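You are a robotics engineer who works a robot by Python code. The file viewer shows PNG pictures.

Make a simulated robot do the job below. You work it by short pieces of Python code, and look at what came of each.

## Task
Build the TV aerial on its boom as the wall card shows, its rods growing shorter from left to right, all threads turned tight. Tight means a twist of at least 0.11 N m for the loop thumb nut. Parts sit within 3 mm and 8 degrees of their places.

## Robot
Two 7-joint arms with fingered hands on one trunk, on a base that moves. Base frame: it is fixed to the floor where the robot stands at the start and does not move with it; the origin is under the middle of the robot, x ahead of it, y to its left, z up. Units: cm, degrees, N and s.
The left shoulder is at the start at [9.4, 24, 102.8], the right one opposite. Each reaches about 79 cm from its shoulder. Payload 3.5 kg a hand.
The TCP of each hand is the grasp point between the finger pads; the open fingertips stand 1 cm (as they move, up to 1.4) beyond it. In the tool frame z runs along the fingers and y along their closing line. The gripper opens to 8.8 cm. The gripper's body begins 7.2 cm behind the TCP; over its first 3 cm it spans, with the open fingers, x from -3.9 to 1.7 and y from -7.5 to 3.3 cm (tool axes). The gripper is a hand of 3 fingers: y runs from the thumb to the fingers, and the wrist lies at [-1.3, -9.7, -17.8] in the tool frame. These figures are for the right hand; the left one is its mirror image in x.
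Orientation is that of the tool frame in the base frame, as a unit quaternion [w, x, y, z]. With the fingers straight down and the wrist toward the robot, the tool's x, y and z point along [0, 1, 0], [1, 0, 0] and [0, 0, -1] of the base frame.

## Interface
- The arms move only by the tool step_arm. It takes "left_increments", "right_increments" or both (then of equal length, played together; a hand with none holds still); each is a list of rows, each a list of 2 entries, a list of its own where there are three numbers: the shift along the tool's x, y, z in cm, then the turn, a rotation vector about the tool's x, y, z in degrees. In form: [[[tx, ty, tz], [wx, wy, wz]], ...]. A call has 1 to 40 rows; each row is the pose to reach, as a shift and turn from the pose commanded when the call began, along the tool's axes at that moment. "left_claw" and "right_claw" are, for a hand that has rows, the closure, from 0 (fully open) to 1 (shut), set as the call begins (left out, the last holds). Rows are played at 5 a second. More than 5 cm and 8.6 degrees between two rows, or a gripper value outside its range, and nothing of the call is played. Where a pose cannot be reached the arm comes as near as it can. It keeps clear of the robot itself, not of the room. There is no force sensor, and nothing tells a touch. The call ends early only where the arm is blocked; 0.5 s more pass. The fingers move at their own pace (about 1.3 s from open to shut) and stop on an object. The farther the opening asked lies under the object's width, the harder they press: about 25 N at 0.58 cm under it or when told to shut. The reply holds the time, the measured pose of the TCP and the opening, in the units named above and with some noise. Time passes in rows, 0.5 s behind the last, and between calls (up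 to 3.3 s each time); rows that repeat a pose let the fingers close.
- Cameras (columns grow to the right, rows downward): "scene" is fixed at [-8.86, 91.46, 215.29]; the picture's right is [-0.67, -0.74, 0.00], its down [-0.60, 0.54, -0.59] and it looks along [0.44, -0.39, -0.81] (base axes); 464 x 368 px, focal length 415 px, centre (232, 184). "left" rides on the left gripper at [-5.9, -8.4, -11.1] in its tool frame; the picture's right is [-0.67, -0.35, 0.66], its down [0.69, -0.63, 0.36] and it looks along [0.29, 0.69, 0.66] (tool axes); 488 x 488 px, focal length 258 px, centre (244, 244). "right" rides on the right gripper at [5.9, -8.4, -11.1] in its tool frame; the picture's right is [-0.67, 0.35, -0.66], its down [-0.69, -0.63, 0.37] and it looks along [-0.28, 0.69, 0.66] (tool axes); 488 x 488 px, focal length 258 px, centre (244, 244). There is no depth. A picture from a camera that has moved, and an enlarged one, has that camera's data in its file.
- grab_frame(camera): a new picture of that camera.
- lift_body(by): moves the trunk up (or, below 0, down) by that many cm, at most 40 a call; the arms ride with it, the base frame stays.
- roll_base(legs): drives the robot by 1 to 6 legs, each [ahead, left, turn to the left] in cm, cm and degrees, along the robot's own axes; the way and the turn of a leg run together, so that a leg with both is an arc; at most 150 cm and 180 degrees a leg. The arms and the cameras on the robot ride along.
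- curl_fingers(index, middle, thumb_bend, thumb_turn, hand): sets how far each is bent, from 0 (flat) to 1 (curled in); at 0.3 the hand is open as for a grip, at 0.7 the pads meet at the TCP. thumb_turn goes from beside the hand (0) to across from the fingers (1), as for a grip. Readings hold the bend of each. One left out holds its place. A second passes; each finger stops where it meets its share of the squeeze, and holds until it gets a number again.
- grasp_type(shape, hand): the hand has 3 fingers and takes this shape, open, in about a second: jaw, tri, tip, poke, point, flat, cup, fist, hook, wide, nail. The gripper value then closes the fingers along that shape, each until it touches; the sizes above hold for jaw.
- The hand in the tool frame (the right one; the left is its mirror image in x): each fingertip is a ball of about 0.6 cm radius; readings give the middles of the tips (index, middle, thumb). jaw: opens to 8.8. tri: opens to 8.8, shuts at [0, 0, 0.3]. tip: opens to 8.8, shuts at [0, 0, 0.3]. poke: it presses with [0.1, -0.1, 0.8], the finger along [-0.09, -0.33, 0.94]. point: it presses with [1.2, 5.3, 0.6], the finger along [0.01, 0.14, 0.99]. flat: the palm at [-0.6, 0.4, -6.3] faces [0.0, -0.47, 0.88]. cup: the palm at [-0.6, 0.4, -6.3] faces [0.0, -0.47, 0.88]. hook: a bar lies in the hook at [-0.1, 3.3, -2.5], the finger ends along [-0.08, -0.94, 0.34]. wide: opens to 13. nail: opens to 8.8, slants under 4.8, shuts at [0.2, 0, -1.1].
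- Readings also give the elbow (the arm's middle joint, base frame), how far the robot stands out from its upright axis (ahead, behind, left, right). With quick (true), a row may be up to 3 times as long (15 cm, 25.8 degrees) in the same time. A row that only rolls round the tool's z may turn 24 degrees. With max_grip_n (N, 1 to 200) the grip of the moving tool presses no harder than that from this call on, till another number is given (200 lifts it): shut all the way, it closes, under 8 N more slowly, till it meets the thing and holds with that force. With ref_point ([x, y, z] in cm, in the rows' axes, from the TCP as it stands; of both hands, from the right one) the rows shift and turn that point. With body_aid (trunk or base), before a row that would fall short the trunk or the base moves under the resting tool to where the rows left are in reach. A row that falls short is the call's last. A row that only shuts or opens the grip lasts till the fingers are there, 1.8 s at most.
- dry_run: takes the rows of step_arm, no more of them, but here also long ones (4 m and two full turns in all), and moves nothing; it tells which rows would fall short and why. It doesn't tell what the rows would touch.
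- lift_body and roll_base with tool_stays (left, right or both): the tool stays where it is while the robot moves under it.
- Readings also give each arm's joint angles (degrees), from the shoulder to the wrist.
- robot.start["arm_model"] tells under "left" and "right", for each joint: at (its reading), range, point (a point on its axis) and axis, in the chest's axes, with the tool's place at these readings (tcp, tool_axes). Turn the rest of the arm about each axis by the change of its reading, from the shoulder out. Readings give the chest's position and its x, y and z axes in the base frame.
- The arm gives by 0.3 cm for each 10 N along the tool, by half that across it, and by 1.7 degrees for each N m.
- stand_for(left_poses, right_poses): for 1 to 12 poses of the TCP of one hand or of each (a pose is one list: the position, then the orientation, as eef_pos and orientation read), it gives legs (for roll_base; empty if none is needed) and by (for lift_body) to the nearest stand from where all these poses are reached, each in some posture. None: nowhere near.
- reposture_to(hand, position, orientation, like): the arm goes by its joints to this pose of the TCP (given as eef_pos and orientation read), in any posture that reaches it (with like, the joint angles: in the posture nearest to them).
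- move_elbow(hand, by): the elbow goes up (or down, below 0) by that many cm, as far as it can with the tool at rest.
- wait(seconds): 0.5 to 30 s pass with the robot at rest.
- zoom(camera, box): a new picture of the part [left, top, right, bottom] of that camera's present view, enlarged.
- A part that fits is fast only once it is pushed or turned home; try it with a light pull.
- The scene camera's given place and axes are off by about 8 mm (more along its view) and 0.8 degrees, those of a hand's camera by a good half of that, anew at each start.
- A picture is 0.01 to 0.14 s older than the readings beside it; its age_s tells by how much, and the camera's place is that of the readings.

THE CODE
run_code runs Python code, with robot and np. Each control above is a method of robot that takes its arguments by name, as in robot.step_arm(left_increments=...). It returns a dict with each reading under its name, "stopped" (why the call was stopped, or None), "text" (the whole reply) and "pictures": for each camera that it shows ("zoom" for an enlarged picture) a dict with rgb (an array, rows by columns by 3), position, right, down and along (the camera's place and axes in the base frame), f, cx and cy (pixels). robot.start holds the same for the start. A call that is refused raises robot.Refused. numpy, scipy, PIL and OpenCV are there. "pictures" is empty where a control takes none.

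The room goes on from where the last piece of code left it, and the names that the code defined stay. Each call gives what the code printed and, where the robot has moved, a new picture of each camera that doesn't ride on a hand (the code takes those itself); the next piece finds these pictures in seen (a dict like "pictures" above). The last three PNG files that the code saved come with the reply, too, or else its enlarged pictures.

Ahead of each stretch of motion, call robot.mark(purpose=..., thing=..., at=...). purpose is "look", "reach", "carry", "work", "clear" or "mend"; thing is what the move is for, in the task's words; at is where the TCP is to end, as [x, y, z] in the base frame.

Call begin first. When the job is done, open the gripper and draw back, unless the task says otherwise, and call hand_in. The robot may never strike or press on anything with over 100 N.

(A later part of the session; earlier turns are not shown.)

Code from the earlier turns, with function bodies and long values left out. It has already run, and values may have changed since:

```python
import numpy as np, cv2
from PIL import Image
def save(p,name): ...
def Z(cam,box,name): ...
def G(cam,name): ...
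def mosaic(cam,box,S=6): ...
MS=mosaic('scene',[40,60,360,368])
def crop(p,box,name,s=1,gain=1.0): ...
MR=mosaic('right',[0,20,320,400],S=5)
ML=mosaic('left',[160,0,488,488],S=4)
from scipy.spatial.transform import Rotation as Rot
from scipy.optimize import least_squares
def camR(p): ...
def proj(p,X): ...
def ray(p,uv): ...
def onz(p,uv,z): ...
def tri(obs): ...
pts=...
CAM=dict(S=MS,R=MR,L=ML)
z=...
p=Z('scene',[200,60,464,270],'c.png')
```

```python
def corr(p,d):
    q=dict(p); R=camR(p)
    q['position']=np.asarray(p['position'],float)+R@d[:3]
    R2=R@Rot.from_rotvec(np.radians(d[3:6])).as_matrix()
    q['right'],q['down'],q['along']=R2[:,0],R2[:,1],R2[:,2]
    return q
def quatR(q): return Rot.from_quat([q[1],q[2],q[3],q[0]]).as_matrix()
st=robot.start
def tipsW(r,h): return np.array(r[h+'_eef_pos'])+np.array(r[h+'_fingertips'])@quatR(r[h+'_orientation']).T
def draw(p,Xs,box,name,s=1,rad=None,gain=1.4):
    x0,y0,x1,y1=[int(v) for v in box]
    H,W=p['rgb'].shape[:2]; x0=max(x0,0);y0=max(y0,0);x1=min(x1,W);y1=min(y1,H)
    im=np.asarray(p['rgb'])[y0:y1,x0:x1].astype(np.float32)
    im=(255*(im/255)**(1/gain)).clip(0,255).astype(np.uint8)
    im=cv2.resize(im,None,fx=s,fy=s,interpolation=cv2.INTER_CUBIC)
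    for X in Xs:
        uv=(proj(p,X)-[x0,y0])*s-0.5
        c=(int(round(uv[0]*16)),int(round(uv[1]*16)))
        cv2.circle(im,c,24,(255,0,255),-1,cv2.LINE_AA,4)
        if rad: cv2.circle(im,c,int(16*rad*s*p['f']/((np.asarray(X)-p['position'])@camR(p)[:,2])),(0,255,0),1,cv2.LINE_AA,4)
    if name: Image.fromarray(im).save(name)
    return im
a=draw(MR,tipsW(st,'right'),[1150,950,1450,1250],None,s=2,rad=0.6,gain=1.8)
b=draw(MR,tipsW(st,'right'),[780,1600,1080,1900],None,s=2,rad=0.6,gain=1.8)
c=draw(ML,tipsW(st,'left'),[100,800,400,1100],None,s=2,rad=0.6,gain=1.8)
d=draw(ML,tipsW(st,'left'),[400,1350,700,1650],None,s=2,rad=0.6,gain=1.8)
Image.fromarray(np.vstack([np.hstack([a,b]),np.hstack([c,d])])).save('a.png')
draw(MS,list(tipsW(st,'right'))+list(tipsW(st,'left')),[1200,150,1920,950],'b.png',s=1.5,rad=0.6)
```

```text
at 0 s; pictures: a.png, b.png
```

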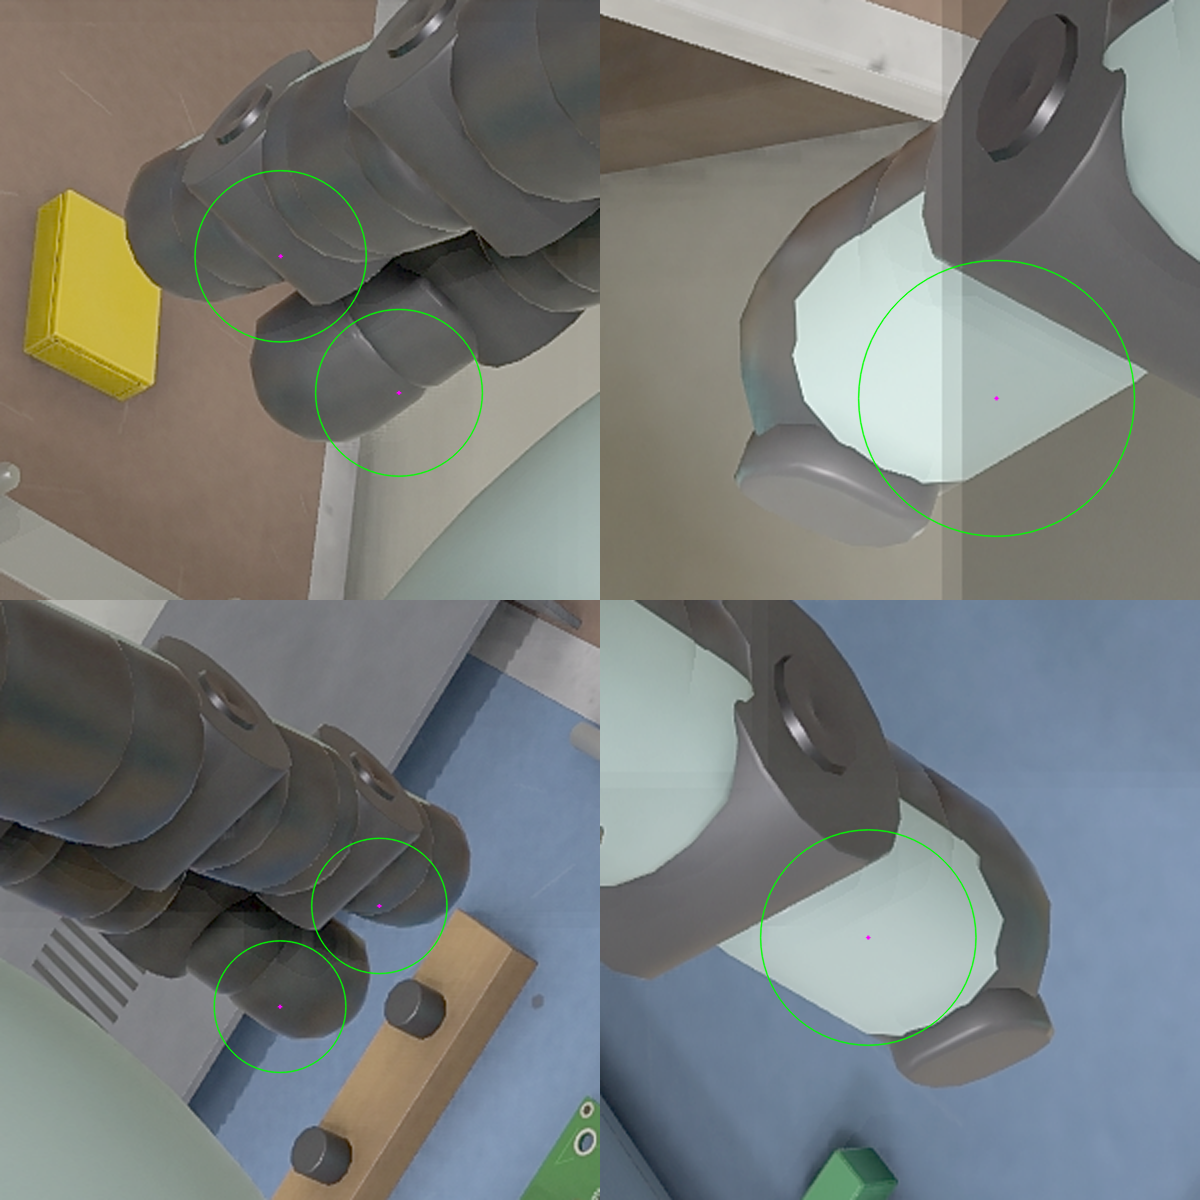

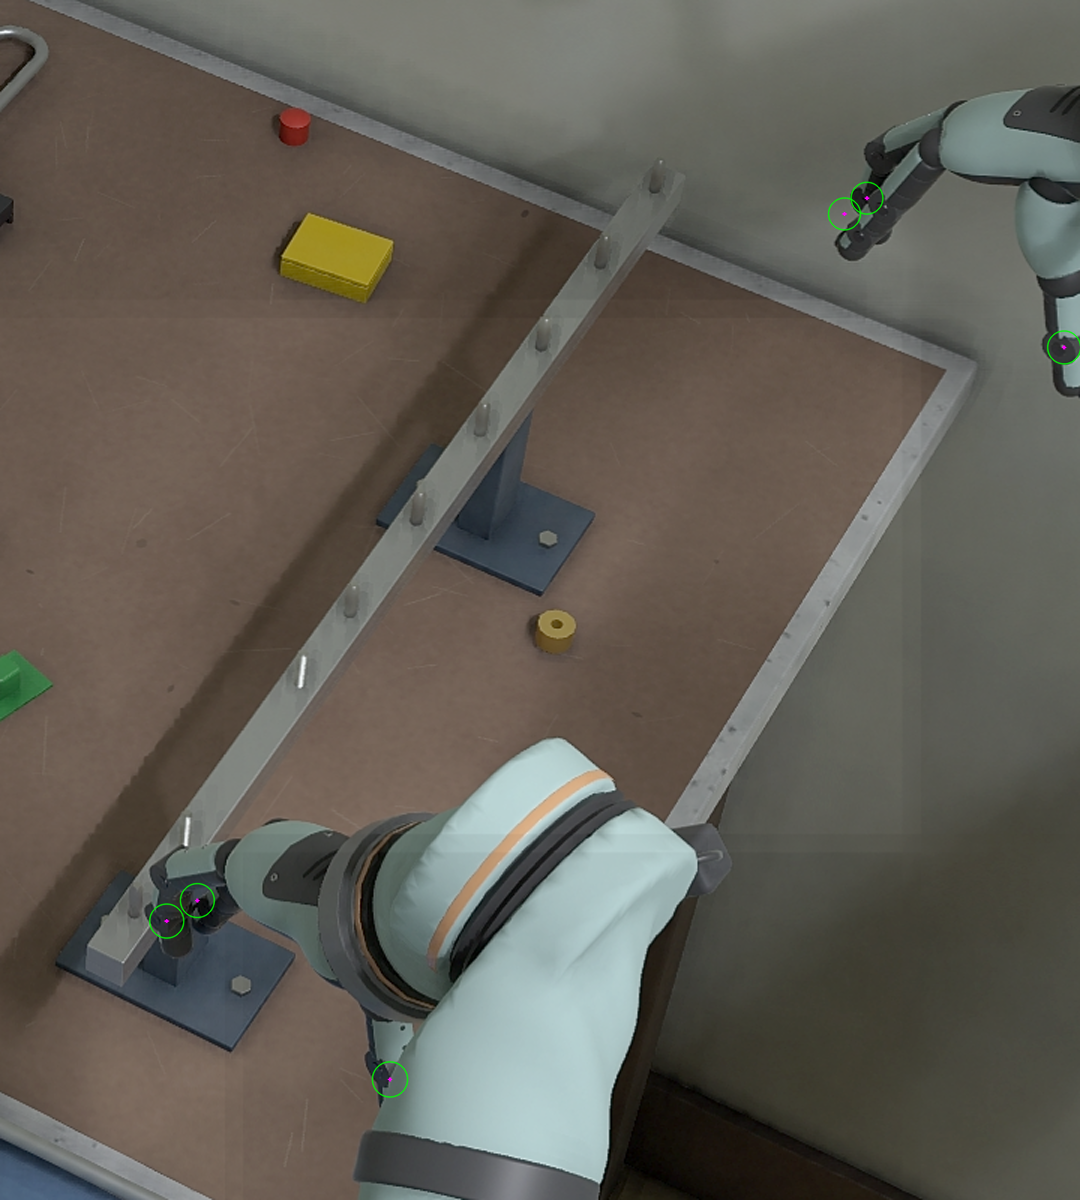

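```python
views={'S':('scene',MS),'R':('right',MR),'L':('left',ML)}
OBS=[(c,k,uv,1.2) for k,v in pts.items() for c,uv in v.items()]
LEVEL=[['P0','P1','P2','P3','P4','P5','P6'],['rA','rB','rC','rD','rE','rF','rG'],['bolt1','bolt2'],['n3','n4'],['tab1','tab2'],['pcb1','pcb2'],['lh1','lh2'],['S1','S2']]
MOUNT={c:np.zeros(6) for c in('scene','left','right')}
LM={}
def BA(verbose=True,extra=None):
    global MOUNT,LM,VC
    cnt={}
    for v,k,uv,s in OBS: cnt.setdefault(k,[]).append((v,uv))
    names=[k for k in cnt if len(cnt[k])>=2]
    vs=sorted({v for v,k,uv,s in OBS if k in names and views[v][0]!='scene'})
    X0=[LM[k] if k in LM else tri([(corr(views[v][1],MOUNT[views[v][0]]),uv) for v,uv in cnt[k]])[0] for k in names]
    cams=['scene','left','right']
    x0=np.concatenate([MOUNT[c] for c in cams]+[np.zeros(6*len(vs))]+X0)
    ni={k:i for i,k in enumerate(names)}; byv={}
    for v,k,uv,s in OBS:
        if k in ni: byv.setdefault(v,[]).append((ni[k],uv[0],uv[1],s))
    byv={v:np.array(a,float) for v,a in byv.items()}
    def unpack(x):
        m={c:x[6*i:6*i+6] for i,c in enumerate(cams)}
        vc={v:x[18+6*i:24+6*i] for i,v in enumerate(vs)}
        return m,vc,x[18+6*len(vs):].reshape(-1,3)
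    def res(x):
        m,vc,X=unpack(x); r=[]
        for v,a in byv.items():
            c,p=views[v]; q=corr(p,m[c]+vc.get(v,0))
            r.append(((proj(q,X[a[:,0].astype(int)])-a[:,1:3])/a[:,3:4]).ravel())
        r.append(m['scene']/np.array([.6,.6,1.2,.6,.6,.6]))
        for c in('left','right'): r.append(m[c]/np.array([.35,.35,.6,.35,.35,.35]))
        for v in vs: r.append(vc[v]/np.array([.04,.04,.04,.1,.1,.1]))
        for g in LEVEL:
            z=np.array([X[ni[k],2] for k in g if k in ni])
            if len(z)>1: r.append((z-z.mean())/0.02)
        if extra: r.append(np.atleast_1d(extra({k:X[i] for k,i in ni.items()},m)))
        return np.concatenate(r)
    s=least_squares(res,x0,loss='soft_l1',f_scale=2.0)
    MOUNT,VC,X=unpack(s.x); LM.update({k:X[i] for k,i in ni.items()})
    C=np.linalg.inv(s.jac.T@s.jac); sd=np.sqrt(np.diag(C)); ms,_,Xs=unpack(sd)
    if verbose:
        for c in cams: print(c,MOUNT[c],'+-',ms[c])
        for v,a in byv.items():
            c,p=views[v]; e=proj(corr(p,MOUNT[c]+VC.get(v,0)),X[a[:,0].astype(int)])-a[:,1:3]
            w=np.argmax(np.linalg.norm(e,axis=1))
            print(v,len(a),'rms',np.sqrt((e**2).mean()).round(2),'worst',names[int(a[w,0])],e[w],VC.get(v,''))
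    return {k:Xs[i] for k,i in ni.items()}
sd=BA()
for k in LM: print(k,LM[k],sd[k])
```

```text
scene [ 0.02 -0.68  0.21  0.12 -0.09 -0.42] +- [0.49 0.44 1.07 0.15 0.2  0.22]
left [-0.07  0.22  0.34  0.15 -0.4   0.05] +- [0.26 0.27 0.4  0.2  0.19 0.18]
right [ 0.03  0.13 -0.1   0.09  0.37 -0.05] +- [0.28 0.27 0.41 0.21 0.21 0.21]
S 25 rms 0.74 worst S1 [-0.91 -2.81] 
R 16 rms 0.33 worst S1 [-0.59  0.77] [ 0.    0.   -0.    0.01  0.03 -0.  ]
L 20 rms 0.34 worst bolt1 [ 0.76 -0.74] [-0.    0.    0.    0.01 -0.03  0.  ]
P0 [54.1  23.83 91.32] [0.45 0.29 0.49]
S1 [55.34 19.76 91.54] [0.46 0.29 0.49]
S2 [58.33  9.97 91.53] [0.48 0.3  0.49]
P1 [59.75  5.44 91.32] [0.49 0.32 0.49]
P2 [61.64 -0.67 91.32] [0.51 0.35 0.49]
P3 [63.45 -6.78 91.32] [0.53 0.38 0.49]
P4 [ 65.32 -12.87  91.32] [0.55 0.42 0.49]
P5 [ 67.18 -18.97  91.32] [0.57 0.47 0.49]
rA [91.61 27.88 82.12] [0.75 0.39 0.57]
rB [82.52 26.55 82.13] [0.67 0.36 0.57]
rC [76.82 20.22 82.12] [0.62 0.34 0.57]
rD [59.09 33.41 82.13] [0.49 0.33 0.57]
rE [36.58 36.5  82.13] [0.37 0.31 0.57]
rF [49.82 63.45 82.12] [0.46 0.5  0.57]
nutA [56.91 -6.43 82.14] [0.51 0.39 0.61]
lh1 [105.57  -2.12  82.11] [0.9  0.47 0.59]
lh2 [95.63 -5.01 82.11] [0.81 0.45 0.59]
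bolt1 [52.31 18.61 81.39] [0.45 0.29 0.57]
bolt2 [ 61.23 -10.59  81.39] [0.53 0.41 0.57]
n3 [47.84 42.76 82.06] [0.43 0.36 0.57]
n4 [43.63 36.27 82.06] [0.4  0.32 0.57]
tab1 [44.52 63.45 85.65] [0.43 0.48 0.55]
tab2 [41.04 74.82 85.65] [0.43 0.57 0.55]
pcb1 [62.89 44.4  80.81] [0.52 0.39 0.58]
pcb2 [55.72 50.18 80.82] [0.48 0.41 0.58]
at 0 s; pictures: none, as the robot has not moved
```

```python
def V(name):
    c,p=views[name]; return corr(p,MOUNT[c]+VC.get(name,0))
S_,R_,L_=V('S'),V('R'),V('L')
vdir=LM['P0']-LM['P5']; vdir[2]=0; vdir/=np.linalg.norm(vdir); udir=np.array([vdir[1],-vdir[0],0])
TH=np.degrees(np.arctan2(udir[1],udir[0])); print('theta',TH)
def uv_(X): return np.array([X@udir,X@vdir,X[2]])
def W_(u,v,z): return udir*u+vdir*v+np.array([0,0,z])
A=lambda x,y:(x+700,y+60); B=lambda x,y:(x+200,y+700)
LM['P6']=onz(S_,A(940,200),LM['P0'][2]); LM['rG']=onz(S_,B(427,817),LM['rA'][2])
for k in ['P0','S1','S2','P1','P2','P3','P4','P5','P6','lh1','lh2','nutA']: print(k,LM[k],uv_(LM[k]))
ends={'rA':(A(234,383),A(125,571)),'rB':(A(341,480),A(209,599)),'rC':(A(487,431),A(304,656)),'rD':(A(229,709),A(627,902)),
'rE':(B(1216,298),B(1040,566)),'rF':(B(717,442),B(551,661)),'rG':(B(458,719),B(397,922))}
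for k,(a,b) in ends.items():
    a=onz(S_,a,81.6); b=onz(S_,b,81.6); d=a-b
    print(k,LM[k],uv_(LM[k]),'len',np.linalg.norm(d).round(1),'ang',np.degrees(np.arctan2(d[1],d[0])).round(1), 'mid',(a+b)/2)
caps={'c1':A(399,398),'c2':A(471,359),'c3':A(696,169),'c4':A(294,825),'c5':B(466,557),'c6':B(317,319),'c7':B(273,280)}
for k,a in caps.items(): LM[k]=onz(S_,a,82.0); print(k,LM[k],uv_(LM[k]))
print(tri([(S_,A(399,398)),(R_,(871,646)),(L_,(609,412))]),tri([(S_,A(471,359)),(R_,(958,749)),(L_,(701,317))]),tri([(S_,A(294,825)),(L_,(430,1015))]))
LM['nutB']=onz(R_,(298,1270),LM['nutA'][2]); print('nutB',LM['nutB'],uv_(LM['nutB']))
for k,o in dict(boardc1=[(S_,A(468,551)),(R_,(604,682)),(L_,(681,578))],boardc2=[(S_,A(494,572)),(R_,(559,707)),(L_,(712,596))],boardc3=[(S_,A(535,546)),(R_,(632,777)),(L_,(774,535))],boardc4=[(S_,A(510,524)),(R_,(673,751)),(L_,(741,516))],
   boomend=[(S_,A(558,720)),(L_,(680,831))],boomend2=[(S_,A(581,731)),(L_,(721,849))],boomend3=[(S_,A(584,746)),(L_,(735,866))],
   tcorner=[(S_,A(457,67)),(R_,(1351,840))]).items():
    X,e=tri(o); print(k,X,uv_(X),np.round(e,2))
for k,a in dict(back_right=A(451,53),front_right=A(1150,332),front=A(945,637),front2=B(1215,385),front3=B(728,1146),back=B(170,235),back2=A(2,525),cardc=B(380,479),cardc2=B(72,125)).items():
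    X=onz(S_,a,80.5); print(k,X,uv_(X))
for k,a in dict(l1=A(707,233),l2=A(762,250),l3=A(745,281),l4=A(688,264)).items():
    X=onz(S_,a,81.7); print(k,X,uv_(X))
for k,a in dict(leg=B(1100,766),leg2=B(1060,745)).items():
    X=onz(S_,a,0); print(k,X,uv_(X))
X=onz(L_,(1203,1413),0);print(X,uv_(X)); X=onz(L_,(1233,1375),0);print(X,uv_(X));X=onz(R_,(595,1697),0);print(X,uv_(X)); X=onz(R_,(611,1648),0);print(X,uv_(X))
```

```text
theta 16.987203466078434
P0 [54.1  23.83 91.32] [58.7   6.99 91.32]
S1 [55.34 19.76 91.54] [58.7   2.73 91.54]
S2 [58.33  9.97 91.53] [58.7  -7.5  91.53]
P1 [59.75  5.44 91.32] [ 58.73 -12.25  91.32]
P2 [61.64 -0.67 91.32] [ 58.76 -18.65  91.32]
P3 [63.45 -6.78 91.32] [ 58.7  -25.02  91.32]
P4 [ 65.32 -12.87  91.32] [ 58.71 -31.39  91.32]
P5 [ 67.18 -18.97  91.32] [ 58.7  -37.77  91.32]
P6 [ 68.96 -24.81  91.32] [ 58.7  -43.88  91.32]
lh1 [105.57  -2.12  82.11] [100.35 -32.87  82.11]
lh2 [95.63 -5.01 82.11] [ 90.   -32.73  82.11]
nutA [56.91 -6.43 82.14] [ 52.54 -22.78  82.14]
rA [91.61 27.88 82.12] [95.76 -0.1  82.12] len 18.9 ang -61.9 mid [91.63 27.84 81.6 ]
rB [82.52 26.55 82.13] [86.67  1.28 82.13] len 13.9 ang -80.5 mid [82.58 26.5  81.6 ]
rC [76.82 20.22 82.12] [79.38 -3.11 82.12] len 23.8 ang -73.0 mid [76.86 20.15 81.6 ]
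rD [59.09 33.41 82.13] [66.28 14.69 82.13] len 29.7 ang 18.6 mid [59.18 33.34 81.6 ]
rE [36.58 36.5  82.13] [45.65 24.22 82.13] len 21.2 ang -73.7 mid [36.59 36.43 81.6 ]
rF [49.82 63.45 82.12] [66.18 46.13 82.12] len 16.2 ang -73.5 mid [49.92 63.44 81.6 ]
rG [44.63 81.54 82.12] [66.51 64.94 82.12] len 11.3 ang -51.3 mid [44.75 81.49 81.6 ]
c1 [86.69 11.66 82.  ] [ 86.31 -14.18  82.  ]
c2 [86.14  5.14 82.  ] [ 83.89 -20.25  82.  ]
c3 [ 89.76 -21.73  82.  ] [ 79.5  -47.01  82.  ]
c4 [63.12 40.79 82.  ] [72.28 20.57 82.  ]
c5 [55.82 71.22 82.  ] [74.19 51.81 82.  ]
c6 [74.89 69.02 82.  ] [91.79 44.13 82.  ]
c7 [79.05 69.55 82.  ] [95.92 43.42 82.  ]
(array([86.8 , 11.56, 81.81]), [np.float64(0.021240226595134092), np.float64(0.01851773657437556), np.float64(0.028686119223052944)]) (array([86.25,  5.04, 81.79]), [np.float64(0.038703589466998485), np.float64(0.03617337960761854), np.float64(0.05465609047197228)]) (array([63.23, 40.7 , 81.61]), [np.float64(0.09293694876793686), np.float64(0.09293694876795594)])
nutB [46.62  6.29 82.14] [46.42 -7.61 82.14]
boardc1 [73.44 16.76 80.66] [75.13 -5.43 80.66] [0.06 0.01 0.07]
boardc2 [70.7  16.75 80.78] [72.51 -4.64 80.78] [0.11 0.06 0.06]
boardc3 [70.66 12.94 80.71] [71.36 -8.27 80.71] [0.04 0.01 0.05]
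boardc4 [73.31 12.89 80.73] [73.88 -9.09 80.73] [0.02 0.01 0.02]
boomend [54.34 26.31 89.31] [59.66  9.29 89.31] [0.04 0.04]
boomend2 [52.77 25.78 89.13] [58.    9.24 89.13] [0.15 0.15]
boomend3 [52.35 25.9  88.26] [57.63  9.47 88.26] [0.03 0.03]
tcorner [112.81 -17.14  80.33] [102.88 -49.35  80.33] [0.11 0.11]
back_right [114.2  -17.66  80.5 ] [104.05 -50.26  80.5 ]
front_right [ 55.62 -36.02  80.5 ] [ 42.67 -50.7   80.5 ]
front [46.42 -2.82 80.5 ] [ 43.57 -16.26  80.5 ]
front2 [35.65 30.13 80.5 ] [42.9 18.4 80.5]
front3 [21.15 79.56 80.5 ] [43.47 69.91 80.5 ]
back [87.2  72.43 80.5 ] [104.56  43.79  80.5 ]
back2 [97.04 39.72 80.5 ] [104.41   9.64  80.5 ]
cardc [64.06 71.96 80.5 ] [82.29 50.11 80.5 ]
cardc2 [98.84 72.82 80.5 ] [115.8   40.77  80.5 ]
l1 [ 84.3  -17.54  81.7 ] [ 75.5  -41.41  81.7 ]
l2 [ 80.21 -19.39  81.7 ] [ 71.04 -41.98  81.7 ]
l3 [ 78.72 -16.03  81.7 ] [ 70.6  -38.33  81.7 ]
l4 [ 82.86 -14.07  81.7 ] [ 75.14 -37.66  81.7 ]
leg [41.69 28.45  0.  ] [48.18 15.03  0.  ]
leg2 [45.43 29.8   0.  ] [52.16 15.23  0.  ]
[42.08 29.05  0.  ] [48.73 15.49  0.  ]
[43.17 25.14  0.  ] [48.63 11.43  0.  ]
[ 59.91 -28.62   0.  ] [ 48.94 -44.88   0.  ]
[ 63.69 -27.18   0.  ] [ 52.96 -44.6    0.  ]
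at 0 s; pictures: none, as the robot has not moved
```

```python
def Rdown(yaw):
    # tool y points along azimuth yaw (deg, base frame), z straight down
    a=np.radians(yaw); y=np.array([np.cos(a),np.sin(a),0]); z=np.array([0,0,-1.]); return np.array([np.cross(y,z),y,z]).T
def Rq(R):
    q=Rot.from_matrix(R).as_quat(); return [float(q[3]),float(q[0]),float(q[1]),float(q[2])]
def pose(X,yaw): return [float(v) for v in X]+Rq(Rdown(yaw))
loopc=(LM['lh1']+LM['lh2'])/2
for nm,kw in dict(loopR=dict(right_poses=[pose(loopc+[0,0,.8],TH)]),loopL=dict(left_poses=[pose(loopc+[0,0,.8],TH)]),
    c7=dict(left_poses=[pose(LM['c7'],TH)]),rA=dict(left_poses=[pose(LM['rA'],28)]),
    P6L=dict(left_poses=[pose(LM['P6'],TH-90)]),P6R=dict(right_poses=[pose(LM['P6'],TH-90)])).items():
    r=robot.stand_for(**kw); print(nm,{k:v for k,v in r.items() if k!='pictures'})
r=robot.dry_run(left_increments=[[[0,20,15],[0,0,0]],[[0,40,20],[0,0,0]]]); print(r)
```

```text
loopR {'stopped': None, 'text': 'legs: [[37.5, 0.0, 0.0], [0.0, 0.0, 15.0]]\nby: 0.0', 'legs': [[37.5, 0.0, 0.0], [0.0, 0.0, 15.0]], 'by': 0.0}
loopL {'stopped': None, 'text': 'legs: [[30.0, 0.0, 0.0], [0.0, 0.0, -30.0]]\nby: 0.0', 'legs': [[30.0, 0.0, 0.0], [0.0, 0.0, -30.0]], 'by': 0.0}
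c7 {'stopped': None, 'text': 'legs: [[15.0, 30.0, 0.0]]\nby: 0.0', 'legs': [[15.0, 30.0, 0.0]], 'by': 0.0}
rA {'stopped': None, 'text': 'legs: [[22.5, -7.5, 0.0]]\nby: -10.0', 'legs': [[22.5, -7.5, 0.0]], 'by': -10.0}
P6L {'stopped': None, 'text': 'legs: [[22.5, -15.0, 0.0]]\nby: 0.0', 'legs': [[22.5, -15.0, 0.0]], 'by': 0.0}
P6R {'stopped': None, 'text': 'legs: [[7.5, 0.0, 0.0]]\nby: 0.0', 'legs': [[7.5, 0.0, 0.0]], 'by': 0.0}
{'stopped': None, 'text': 'every row is in reach\nleft fingertips at the last pose, as now bent (base frame): [[82.4, 32.5, 88.9], [82.5, 33.9, 88.8], [72.5, 33.0, 89.0]]', 'every row is in reach': '', 'left fingertips at the last pose, as now bent (base frame)': [[82.4, 32.5, 88.9], [82.5, 33.9, 88.8], [72.5, 33.0, 89.0]], 'pictures': {}}
at 0 s; pictures: scene
```

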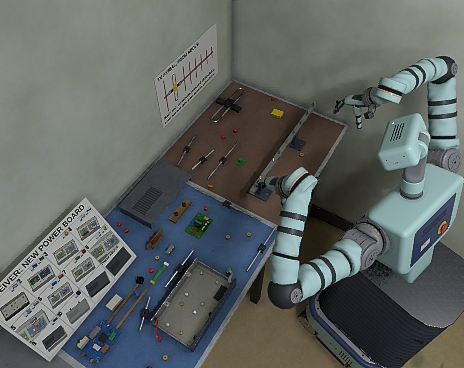

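```python
AM=robot.start['arm_model']
def fk_chest(h,q):
    m=AM[h]; R=np.eye(3); t=np.zeros(3); P=[]; Ax=[]
    for i in range(7):
        p=R@np.array(m['point'][i])+t; a=R@np.array(m['axis'][i]); a/=np.linalg.norm(a)
        P.append(p); Ax.append(a)
        Ri=Rot.from_rotvec(a*np.radians(q[i]-m['at'][i])).as_matrix()
        R=Ri@R; t=Ri@(t-p)+p
    return R@np.array(m['tcp'])+t, R@np.array(m['tool_axes']).T, np.array(P), np.array(Ax)
CH0=(np.array(st['chest position']),np.array(st['chest axes']).T)
def chest_at(u,v,head_rel,dz=0):
    Rz=Rot.from_euler('z',TH+head_rel,degrees=True).as_matrix()
    return W_(u,v,dz)+Rz@(CH0[0]-[0.2,0.1,0]),Rz@CH0[1]
def fk(h,q,ch):
    X,R,P,Ax=fk_chest(h,q); return ch[0]+ch[1]@X, ch[1]@R, ch[0]+P@ch[1].T, Ax@ch[1].T
for h in('left','right'):
    X,R,P,Ax=fk(h,st[h+'_joint angles'],CH0); print(X,R.T,P,(P-X)@R,Ax@R)
MB=mosaic('scene',[280,200,464,368],S=5)
crop(MB,[0,0,920,840],'a.png',gain=1.6)
MR2=mosaic('right',[0,280,200,488],S=4); crop(MR2,[0,0,800,832],'b.png',gain=1.8)
```

```text
[ 37.33  32.95 109.22] [[ 0.  1. -0.]
 [ 1. -0.  0.]
 [ 0. -0. -1.]] [[  9.35  17.29 102.93]
 [  9.37  24.03 102.93]
 [  9.9   32.88 104.66]
 [ 12.92  52.99 110.91]
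 [ 18.43  48.34 117.24]
 [ 27.61  34.25 126.98]
 [ 30.93  34.24 122.6 ]] [[-15.66 -27.99   6.26]
 [ -8.92 -27.97   6.25]
 [ -0.07 -27.44   4.51]
 [ 20.04 -24.41  -1.76]
 [ 15.38 -18.88  -8.07]
 [  1.27  -9.68 -17.78]
 [  1.27  -6.37 -13.39]] [[-0.96 -0.08  0.28]
 [-0.    0.96  0.27]
 [-0.98 -0.06  0.19]
 [ 0.08  0.78  0.62]
 [ 0.73 -0.47  0.5 ]
 [-0.04 -0.99  0.12]
 [ 0.   -0.6  -0.8 ]]
[ 39.94  -3.85 117.35] [[-0.  1.  0.]
 [ 1.  0.  0.]
 [ 0.  0. -1.]] [[  9.35 -17.31 102.93]
 [ 11.17 -22.93 106.18]
 [ 16.06 -26.77 112.72]
 [ 28.07 -33.15 129.1 ]
 [ 29.89 -24.41 132.61]
 [ 30.24  -5.14 135.12]
 [ 33.56  -5.13 130.74]] [[-13.45 -30.61  14.4 ]
 [-19.06 -28.8   11.14]
 [-22.9  -23.9    4.6 ]
 [-29.28 -11.89 -11.78]
 [-20.54 -10.06 -15.28]
 [ -1.27  -9.7  -17.78]
 [ -1.27  -6.38 -13.39]] [[-0.96  0.08 -0.28]
 [-0.13  0.76  0.64]
 [-0.43  0.54 -0.72]
 [-0.06 -0.82 -0.58]
 [ 0.99  0.02 -0.13]
 [ 0.61 -0.19  0.77]
 [-0.    0.6   0.8 ]]
at 0 s; pictures: a.png, b.png
```

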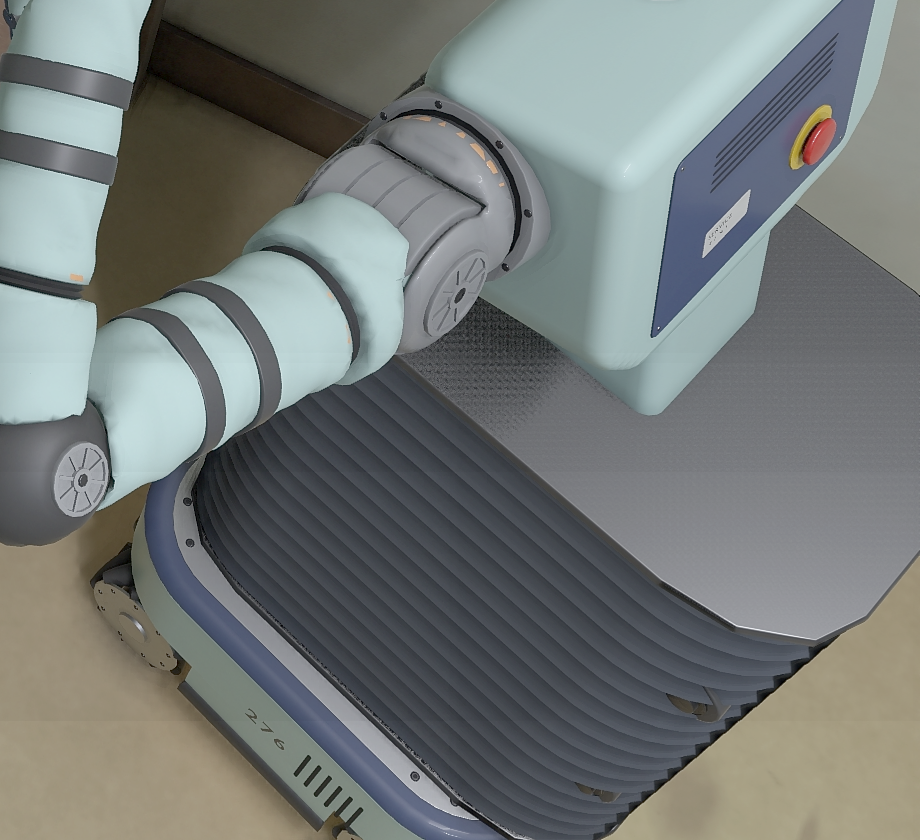

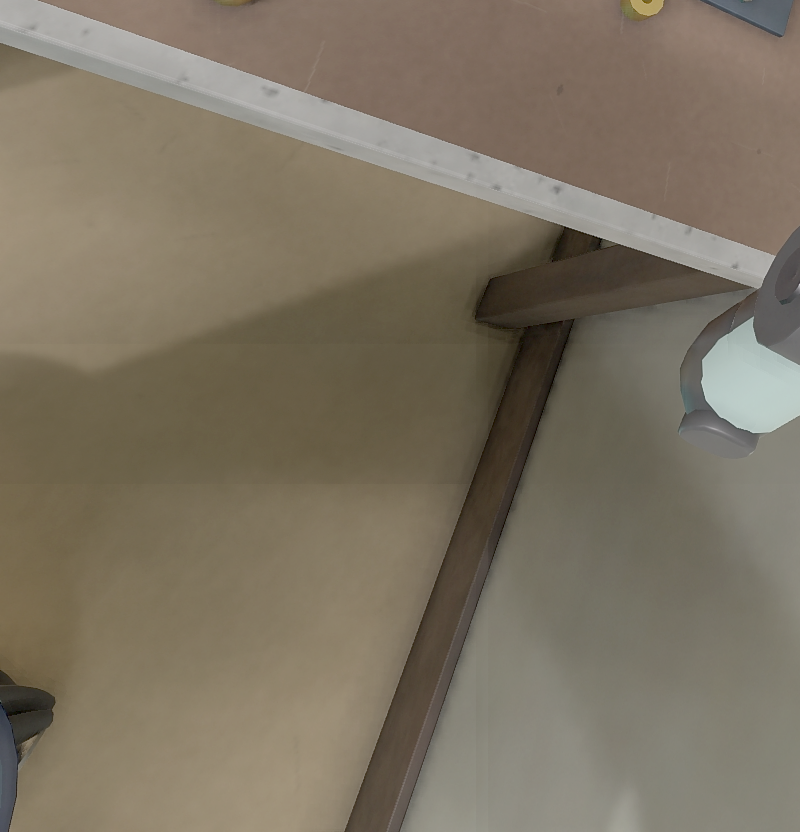

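```python
q=corr(MB,MOUNT['scene'])
for z in (55,60,65,70,75):
    print(z,[onz(q,a,z)[:2] for a in[(400,360),(735,628),(800,207),(918,295),(866,625),(918,555)]])
print('wheel',onz(q,(133,625),5),onz(q,(92,582),7),'rim',onz(q,(150,490),18),onz(q,(135,560),16))
q=corr(MR2,MOUNT['right'])
for a in[(345,830),(520,335),(565,230)]: print(uv_(onz(q,a,0)))
print('wheelR',onz(q,(55,705),5))
for a in[(0,45),(750,287)]:
    for z in(78,77): print(uv_(onz(q,a,z)))
```

```text
55 [array([10.5 ,  2.72]), array([-20.43,   1.04]), array([ -3.58, -34.96]), array([-14.86, -35.04]), array([-26.98,  -6.73]), array([-26.73, -14.7 ])]
60 [array([9.91, 5.47]), array([-20.06,   3.84]), array([ -3.73, -31.03]), array([-14.66, -31.12]), array([-26.4 ,  -3.68]), array([-26.16, -11.41])]
65 [array([9.32, 8.22]), array([-19.68,   6.65]), array([ -3.88, -27.11]), array([-14.46, -27.19]), array([-25.82,  -0.64]), array([-25.59,  -8.12])]
70 [array([ 8.74, 10.97]), array([-19.31,   9.45]), array([ -4.03, -23.19]), array([-14.26, -23.27]), array([-25.24,   2.4 ]), array([-25.02,  -4.82])]
75 [array([ 8.15, 13.72]), array([-18.93,  12.25]), array([ -4.18, -19.26]), array([-14.05, -19.34]), array([-24.66,   5.45]), array([-24.44,  -1.53])]
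wheel [16.15 18.35  5.  ] [21.59 18.95  7.  ] rim [22.48 11.8  18.  ] [19.01 17.34 16.  ]
[  7.73 -50.66   0.  ]
[ 48.37 -50.07   0.  ]
[ 60.09 -50.8    0.  ]
wheelR [ 21.72 -18.55   5.  ]
[42.44 -2.42 78.  ]
[42.67 -2.33 77.  ]
[ 42.52 -34.36  78.  ]
[ 42.75 -34.9   77.  ]
at 0 s; pictures: none, as the robot has not moved
```

```python
q=corr(MB,MOUNT['scene'])
for z in (78,80):
    print(z,[onz(q,a,z)[:2] for a in[(400,360),(735,628),(800,207),(918,295),(866,625),(918,555),(298,200),(330,160),(385,108),(420,78)]])
crop(MB,[240,40,520,400],'a.png',s=3,gain=1.8)
print(proj(q,np.array([[16,16,79.],[16,0,79],[20,0,79],[24,0,79],[20,10,79],[16,-16,79]])))
```

```text
78 [array([ 7.8 , 15.37]), array([-18.71,  13.93]), array([ -4.27, -16.91]), array([-13.93, -16.99]), array([-24.31,   7.27]), array([-24.1 ,   0.44]), array([20.93, 10.83]), array([21.55,  6.34]), array([21.69, -0.44]), array([21.6 , -4.66])]
80 [array([ 7.56, 16.47]), array([-18.56,  15.05]), array([ -4.33, -15.34]), array([-13.85, -15.42]), array([-24.08,   8.49]), array([-23.87,   1.76]), array([20.51, 12.  ]), array([21.11,  7.58]), array([21.25,  0.89]), array([21.17, -3.27])]
[[307.6  280.41]
 [444.47 153.11]
 [402.15 118.78]
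 [360.76  85.21]
 [317.81 195.34]
 [570.77  35.64]]
at 0 s; pictures: a.png
```

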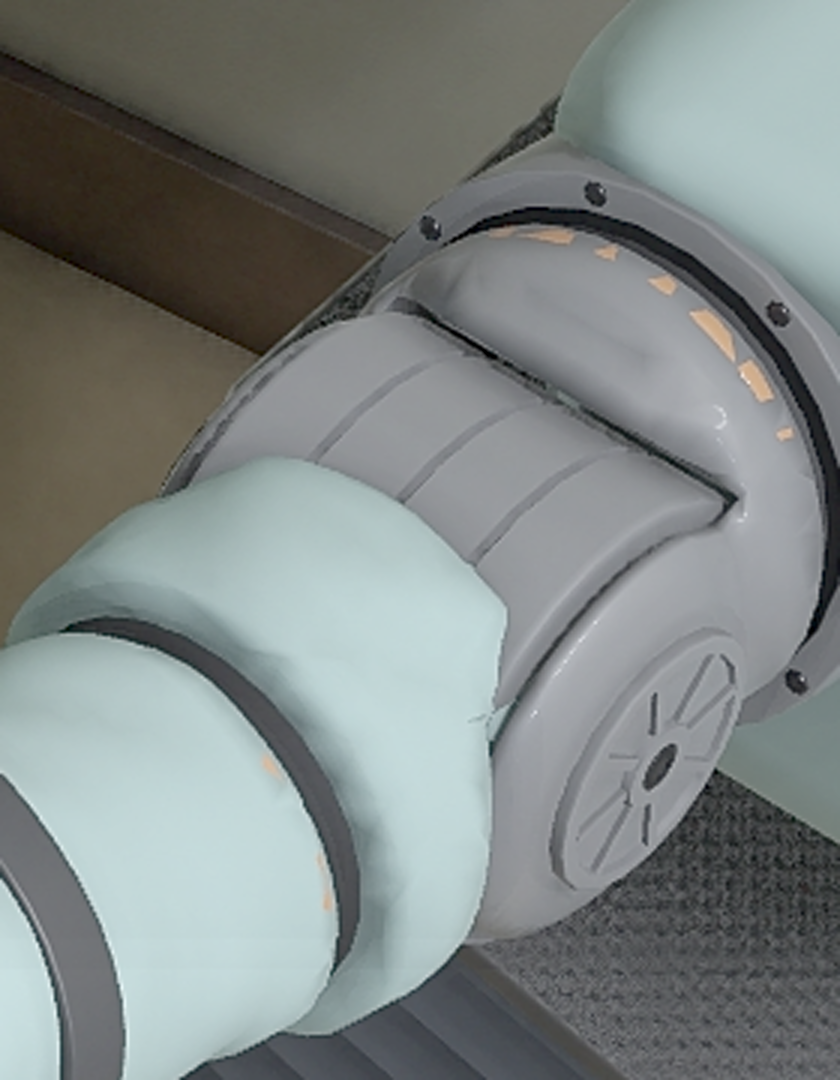

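```python
def ortho(p,C,half=2.5,res=80,ax=None,gain=1.5,grid=True):
    # top-down view on plane through C; up = ax[0] (default udir), left = ax[1] (default vdir)
    a,b=(udir,vdir) if ax is None else ax
    n=int(2*half*res); g=(half-(np.arange(n)+0.5)/res)
    X=np.asarray(C)+g[:,None,None]*a+g[None,:,None]*b
    uv=(proj(p,X)-0.5).astype(np.float32)
    im=cv2.remap(np.asarray(p['rgb']),uv[...,0],uv[...,1],cv2.INTER_CUBIC)
    im=(255*(im.astype(np.float32)/255)**(1/gain)).clip(0,255).astype(np.uint8)
    if grid:
        for k in np.arange(-np.floor(half*2),np.floor(half*2)+1)/2:
            for l in np.arange(-np.floor(half*2),np.floor(half*2)+1)/2:
                c=(int((half-l)*res),int((half-k)*res))
                if k==0 and l==0: cv2.drawMarker(im,c,(255,0,255),cv2.MARKER_CROSS,11,1)
                elif k%1==0 and l%1==0: cv2.circle(im,c,1,(0,255,255),-1)
    return im
def sheet(ims,name,cols=3):
    h=max(i.shape[0] for i in ims); w=max(i.shape[1] for i in ims); rows=-(-len(ims)//cols)
    o=np.zeros((rows*(h+4),cols*(w+4),3),np.uint8)
    for k,i in enumerate(ims): r,c=divmod(k,cols); o[r*(h+4):r*(h+4)+i.shape[0],c*(w+4):c*(w+4)+i.shape[1]]=i
    Image.fromarray(o).save(name)
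def ZP(cam,p,X,S=6):
    # sharp zoom about world point X; p = present base picture (corrected or not)
    W,H=(464,368) if cam=='scene' else (488,488)
    c=proj(p,X); tw,th=W/S,H/S
    l=min(max(c[0]-tw/2,0),W-tw); t=min(max(c[1]-th/2,0),H-th)
    return robot.zoom(camera=cam,box=[float(l),float(t),float(l+tw),float(t+th)])['pictures']['zoom']
LM['c1']=np.array([86.8,11.56,81.81])
sheet([ortho(L_,LM['rE'],gain=2),ortho(S_,LM['rE'],gain=2),ortho(R_,LM['rC'],gain=2),
       ortho(R_,LM['nutB']),ortho(R_,LM['nutA']),ortho(L_,LM['n4']),
       ortho(S_,LM['c1']),ortho(R_,LM['P0']),ortho(R_,LM['S1'])],'a.png')
sheet([ortho(S_,loopc,half=8,res=35,gain=2.2),ortho(R_,loopc,half=8,res=35,gain=2.2)],'b.png',cols=2)
```

```text
at 0 s; pictures: a.png, b.png
```

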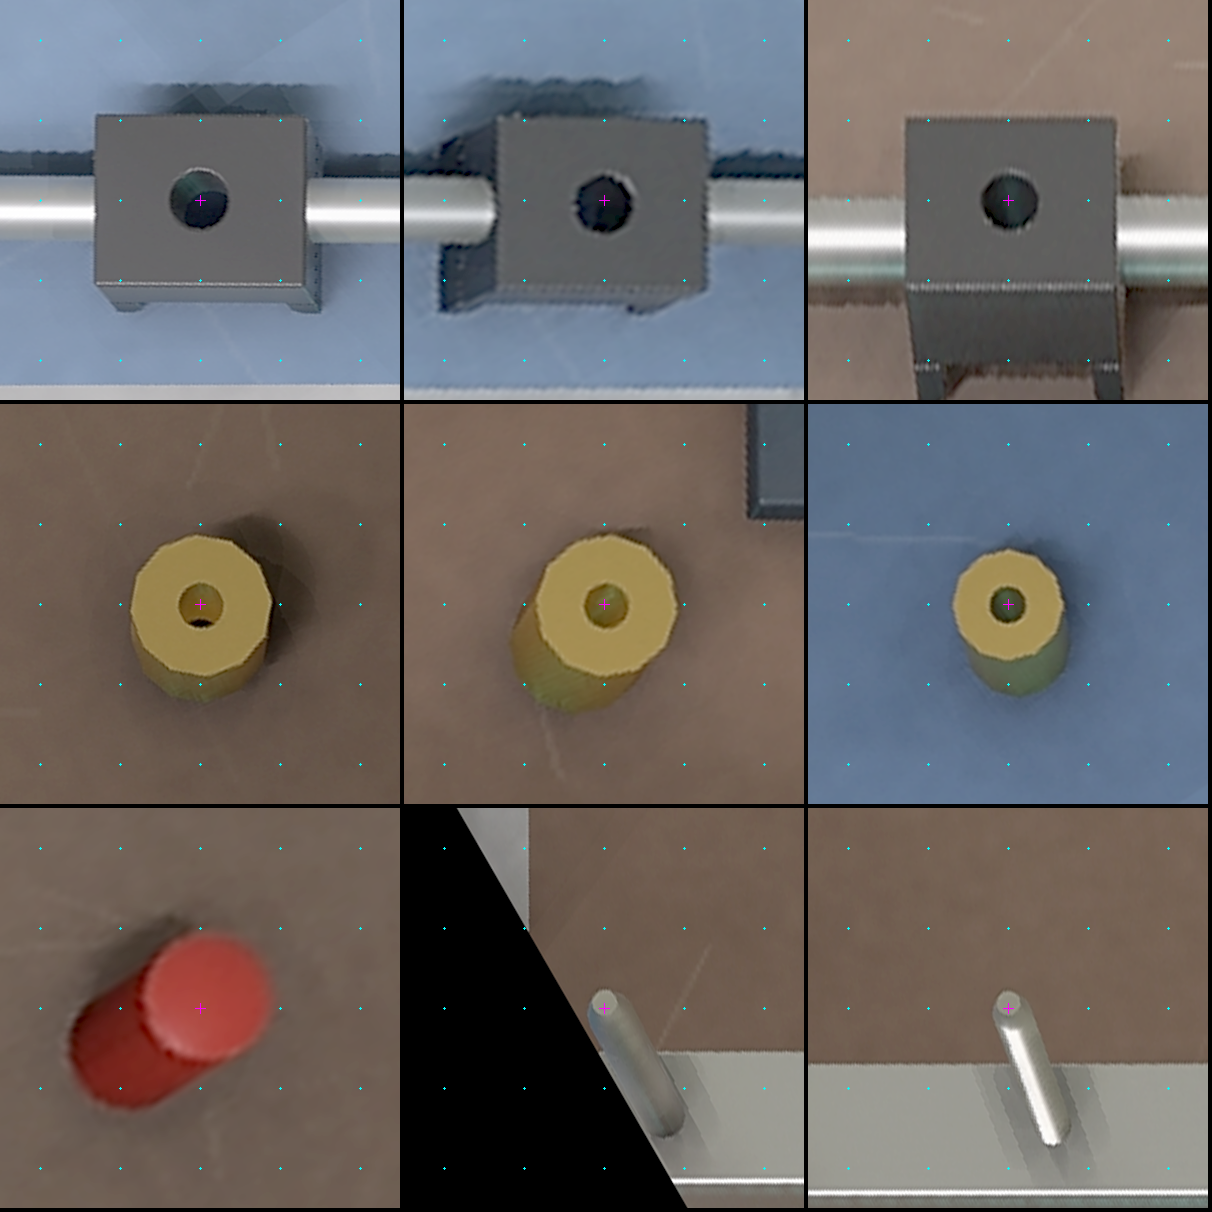

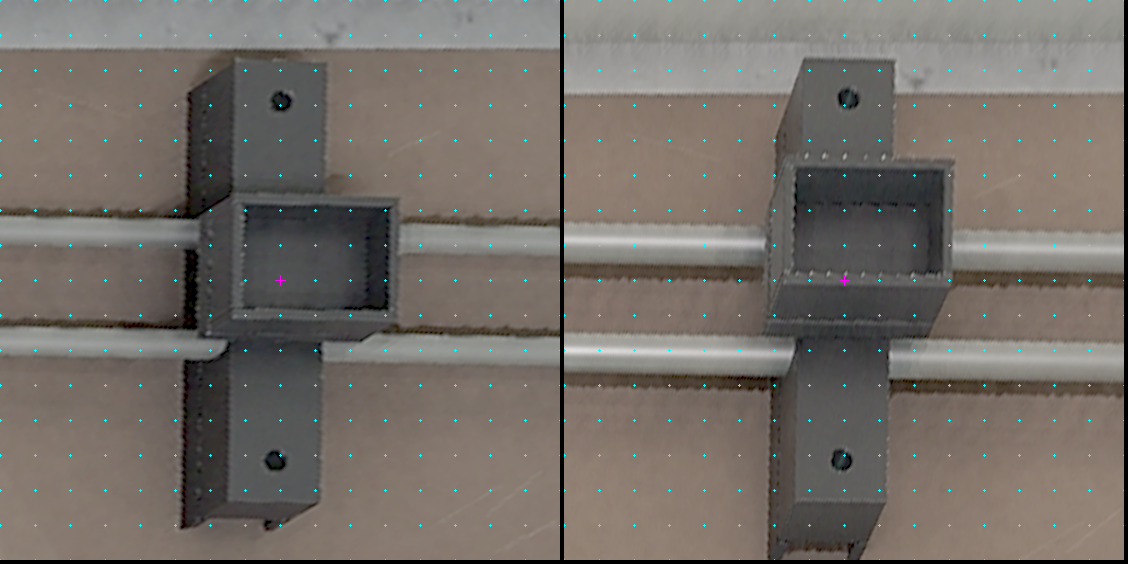

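```python
def Rt(yaw_t): return Rdown(TH+yaw_t)
def ik(h,X,R,q0,ch,it=60,lam=0.5):
    q=np.array(q0,float); rng=np.array(AM[h]['range'])
    for _ in range(it):
        x,r,P,Ax=fk(h,q,ch)
        e=np.concatenate([X-x,20*Rot.from_matrix(R@r.T).as_rotvec()])
        if np.linalg.norm(e)<0.02: break
        J=np.vstack([np.cross(Ax,x-P).T,20*Ax.T]); free=np.ones(7)
        for _2 in range(3):
            Jf=J*free; dq=np.degrees(Jf.T@np.linalg.solve(Jf@Jf.T+lam**2*np.eye(6),e)); dq*=min(1,12/np.abs(dq).max())
            bad=((q+dq<rng[:,0])|(q+dq>rng[:,1]))&(free>0)
            if not bad.any(): break
            free[bad]=0
        q=np.clip(q+dq,rng[:,0],rng[:,1])
    return q,np.linalg.norm(e)
def simpath(h,q,ch,keys,verbose=True):
    rng=np.array(AM[h]['range'])
    for nm,X,R in keys:
        x0,r0,_,_=fk(h,q,ch); rv=Rot.from_matrix(R@r0.T).as_rotvec(); n=int(max(np.linalg.norm(X-x0)/4,np.degrees(np.linalg.norm(rv))/8,1))+1
        worst=0; vmin=1e9; zmin=1e9
        for s in np.arange(1,n+1)/n:
            q,e=ik(h,x0+(X-x0)*s,Rot.from_rotvec(rv*s).as_matrix()@r0,q,ch); worst=max(worst,e)
            P=fk(h,q,ch)[2]; vmin=min(vmin,P[3]@vdir); zmin=min(zmin,P[3][2])
        if verbose: print(f'{nm:8s} err {worst:.2f} q',np.round(q).astype(int),'marg',int(np.minimum(q-rng[:,0],rng[:,1]-q).min()),'elbow',np.round(uv_(P[3])).astype(int),'vmin %.0f zmin %.0f'%(vmin,zmin))
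    return q
chB=chest_at(18.6,2,5); chC=chest_at(8,2,5); chA=chest_at(18,-3,-17)
q=simpath('right',st['right_joint angles'],chB,[('pre',W_(92,-32,96),Rt(0)),('loop',W_(95.2,-32.8,83),Rt(0)),('up',W_(92,-32,98),Rt(0)),('back',W_(70,-8,99),Rt(80))])
q=simpath('right',q,chC,[('place',W_(58.7,-2.4,92),Rt(90)),('up',W_(46.4,-7.6,98),Rt(-20)),('nutB',W_(46.4,-7.6,82),Rt(-20)),('up',W_(46.4,-7.6,96),Rt(-20)),('S1',W_(58.7,2.7,92),Rt(120)),('S1b',W_(58.7,2.7,92),Rt(30)),('S1c',W_(58.7,2.7,92),Rt(-60)),
 ('nutA',W_(52.5,-22.8,82),Rt(30)),('S2',W_(58.7,-7.5,92),Rt(120)),('S2b',W_(58.7,-7.5,92),Rt(30)),('S2c',W_(58.7,-7.5,92),Rt(-60)),('board',W_(73.2,-6.9,82),Rt(73)),('box',W_(58.7,-2.4,92),Rt(0)),('lid',W_(73,-39.8,82),Rt(-8)),('box',W_(58.7,-2.4,92),Rt(0))])
print()
q=simpath('left',st['left_joint angles'],chC,[('rD',W_(66.3,14.7,82),Rt(-88)),('P0',W_(58.7,7,91),Rt(-90)),('c4',W_(72.3,20.6,82),Rt(-30)),('rE',W_(45.6,24.2,82),Rt(0)),('P2',W_(58.7,-18.6,91),Rt(-90))])
q=simpath('left',q,chA,[('rC',W_(79.4,-3.1,82),Rt(0)),('P1',W_(58.7,-12.2,91),Rt(-90)),('rA',W_(95.8,0,82),Rt(11)),('P3',W_(58.7,-25,91),Rt(-90)),('rF',W_(66.2,46.1,82),Rt(0)),('P4',W_(58.7,-31.4,91),Rt(-90)),('rG',W_(66.5,64.9,82),Rt(22)),('P6',W_(58.7,-44,91),Rt(-90)),('c7',W_(95.9,43.4,82),Rt(20))])
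```

```text
pre      err 1.19 q [ 124   76 -113   68  -93   55 -169] marg 2 elbow [ 53 -39 116] vmin -42 zmin 114
loop     err 0.33 q [ 101   65 -102   55  -90   43 -172] marg 0 elbow [ 57 -37 108] vmin -38 zmin 108
up       err 1.26 q [ 122   76 -107   67  -96   60 -172] marg 0 elbow [ 53 -39 116] vmin -39 zmin 110
back     err 8.33 q [ 157   81 -131  128  -97   33 -172] marg 0 elbow [ 46 -40 124] vmin -43 zmin 117
place    err 7.12 q [ 149   62 -136  125  -92    8 -172] marg 0 elbow [ 42 -31 125] vmin -39 zmin 124
up       err 0.53 q [ 170   59 -120  144 -106   85  -77] marg 0 elbow [ 35 -29 131] vmin -36 zmin 123
nutB     err 1.39 q [ 170    7 -143  144 -124   40   -8] marg 0 elbow [ 33  -4 128] vmin -26 zmin 128
up       err 1.02 q [ 170   55 -123  144 -106   79  -72] marg 0 elbow [ 35 -27 132] vmin -27 zmin 131
S1       err 9.05 q [ 145   41 -138   88 -154  -65  -85] marg 9 elbow [ 46 -21 124] vmin -37 zmin 121
S1b      err 0.96 q [ 162   40 -141  119 -110   22  -93] marg 5 elbow [ 39 -20 130] vmin -22 zmin 125
S1c      err 0.00 q [ 160   15 -137   94  -73   81  -69] marg 9 elbow [ 39  -7 127] vmin -19 zmin 127
nutA     err 0.02 q [ 141  108 -147  140 -137   38 -141] marg 0 elbow [ 29 -48 113] vmin -48 zmin 113
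S2       err 10.13 q [ 146   56 -143   95 -161  -69  -88] marg 3 elbow [ 44 -29 124] vmin -48 zmin 114
S2b      err 4.24 q [ 160   64 -145  128 -115   29 -112] marg 2 elbow [ 38 -32 127] vmin -35 zmin 124
S2c      err 0.01 q [ 156   37 -134  111  -94   85  -63] marg 12 elbow [ 42 -19 128] vmin -32 zmin 128
board    err 10.26 q [ 133   58 -139   95  -89    4 -172] marg 0 elbow [ 46 -31 119] vmin -35 zmin 115
box      err 0.02 q [ 139   57 -110  125 -129   78  -96] marg 19 elbow [ 45 -29 122] vmin -35 zmin 117
lid      err 0.01 q [ 116   88 -126   88 -106   33 -141] marg 21 elbow [ 38 -44 113] vmin -44 zmin 113
box      err 0.01 q [ 139   57 -111  125 -128   77  -96] marg 19 elbow [ 45 -29 123] vmin -44 zmin 114

rD       err 10.30 q [-58 147  64 100 160 -32 -68] marg 0 elbow [ 35  46 114] vmin 46 zmin 111
P0       err 7.64 q [-64 147  86 108 142 -41 -36] marg 0 elbow [ 35  46 114] vmin 46 zmin 113
c4       err 7.99 q [-64 147  68  96  91 -22  34] marg 0 elbow [ 35  46 113] vmin 46 zmin 113
rE       err 2.41 q [-64 136  71 139  71 -71 115] marg 1 elbow [ 31  50 113] vmin 47 zmin 113
P2       err 26.65 q [-62 147  89 125 105 -15  -4] marg 0 elbow [ 35  46 114] vmin 46 zmin 114
rC       err 4.00 q [-66 147  74 108  75 -64 115] marg 0 elbow [ 59  28 112] vmin 28 zmin 112
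P1       err 1.55 q [-59 146  86 123 113 -41  17] marg 0 elbow [ 59  27 115] vmin 27 zmin 113
rA       err 10.96 q [-58 146  59  89  77 -42 103] marg 0 elbow [ 59  28 114] vmin 28 zmin 114
P3       err 11.79 q [-60 147  86 124  97 -26  24] marg 0 elbow [ 59  27 115] vmin 27 zmin 114
rF       err 0.26 q [-65  74  58 109  99 -40  20] marg 0 elbow [ 29  47 109] vmin 31 zmin 109
P4       err 18.39 q [-65 145  90 124  89 -23  28] marg 1 elbow [ 59  28 114] vmin 28 zmin 109
rG       err 0.28 q [-55  81  47  69 120 -43   4] marg 11 elbow [ 34  47 107] vmin 32 zmin 107
P6       err 31.59 q [-59 141  88 131  66 -17  50] marg 6 elbow [ 57  30 115] vmin 30 zmin 108
c7       err 2.49 q [-66 145  18  46 163 -25  16] marg 0 elbow [ 59  31 111] vmin 31 zmin 111
at 0 s; pictures: none, as the robot has not moved
```

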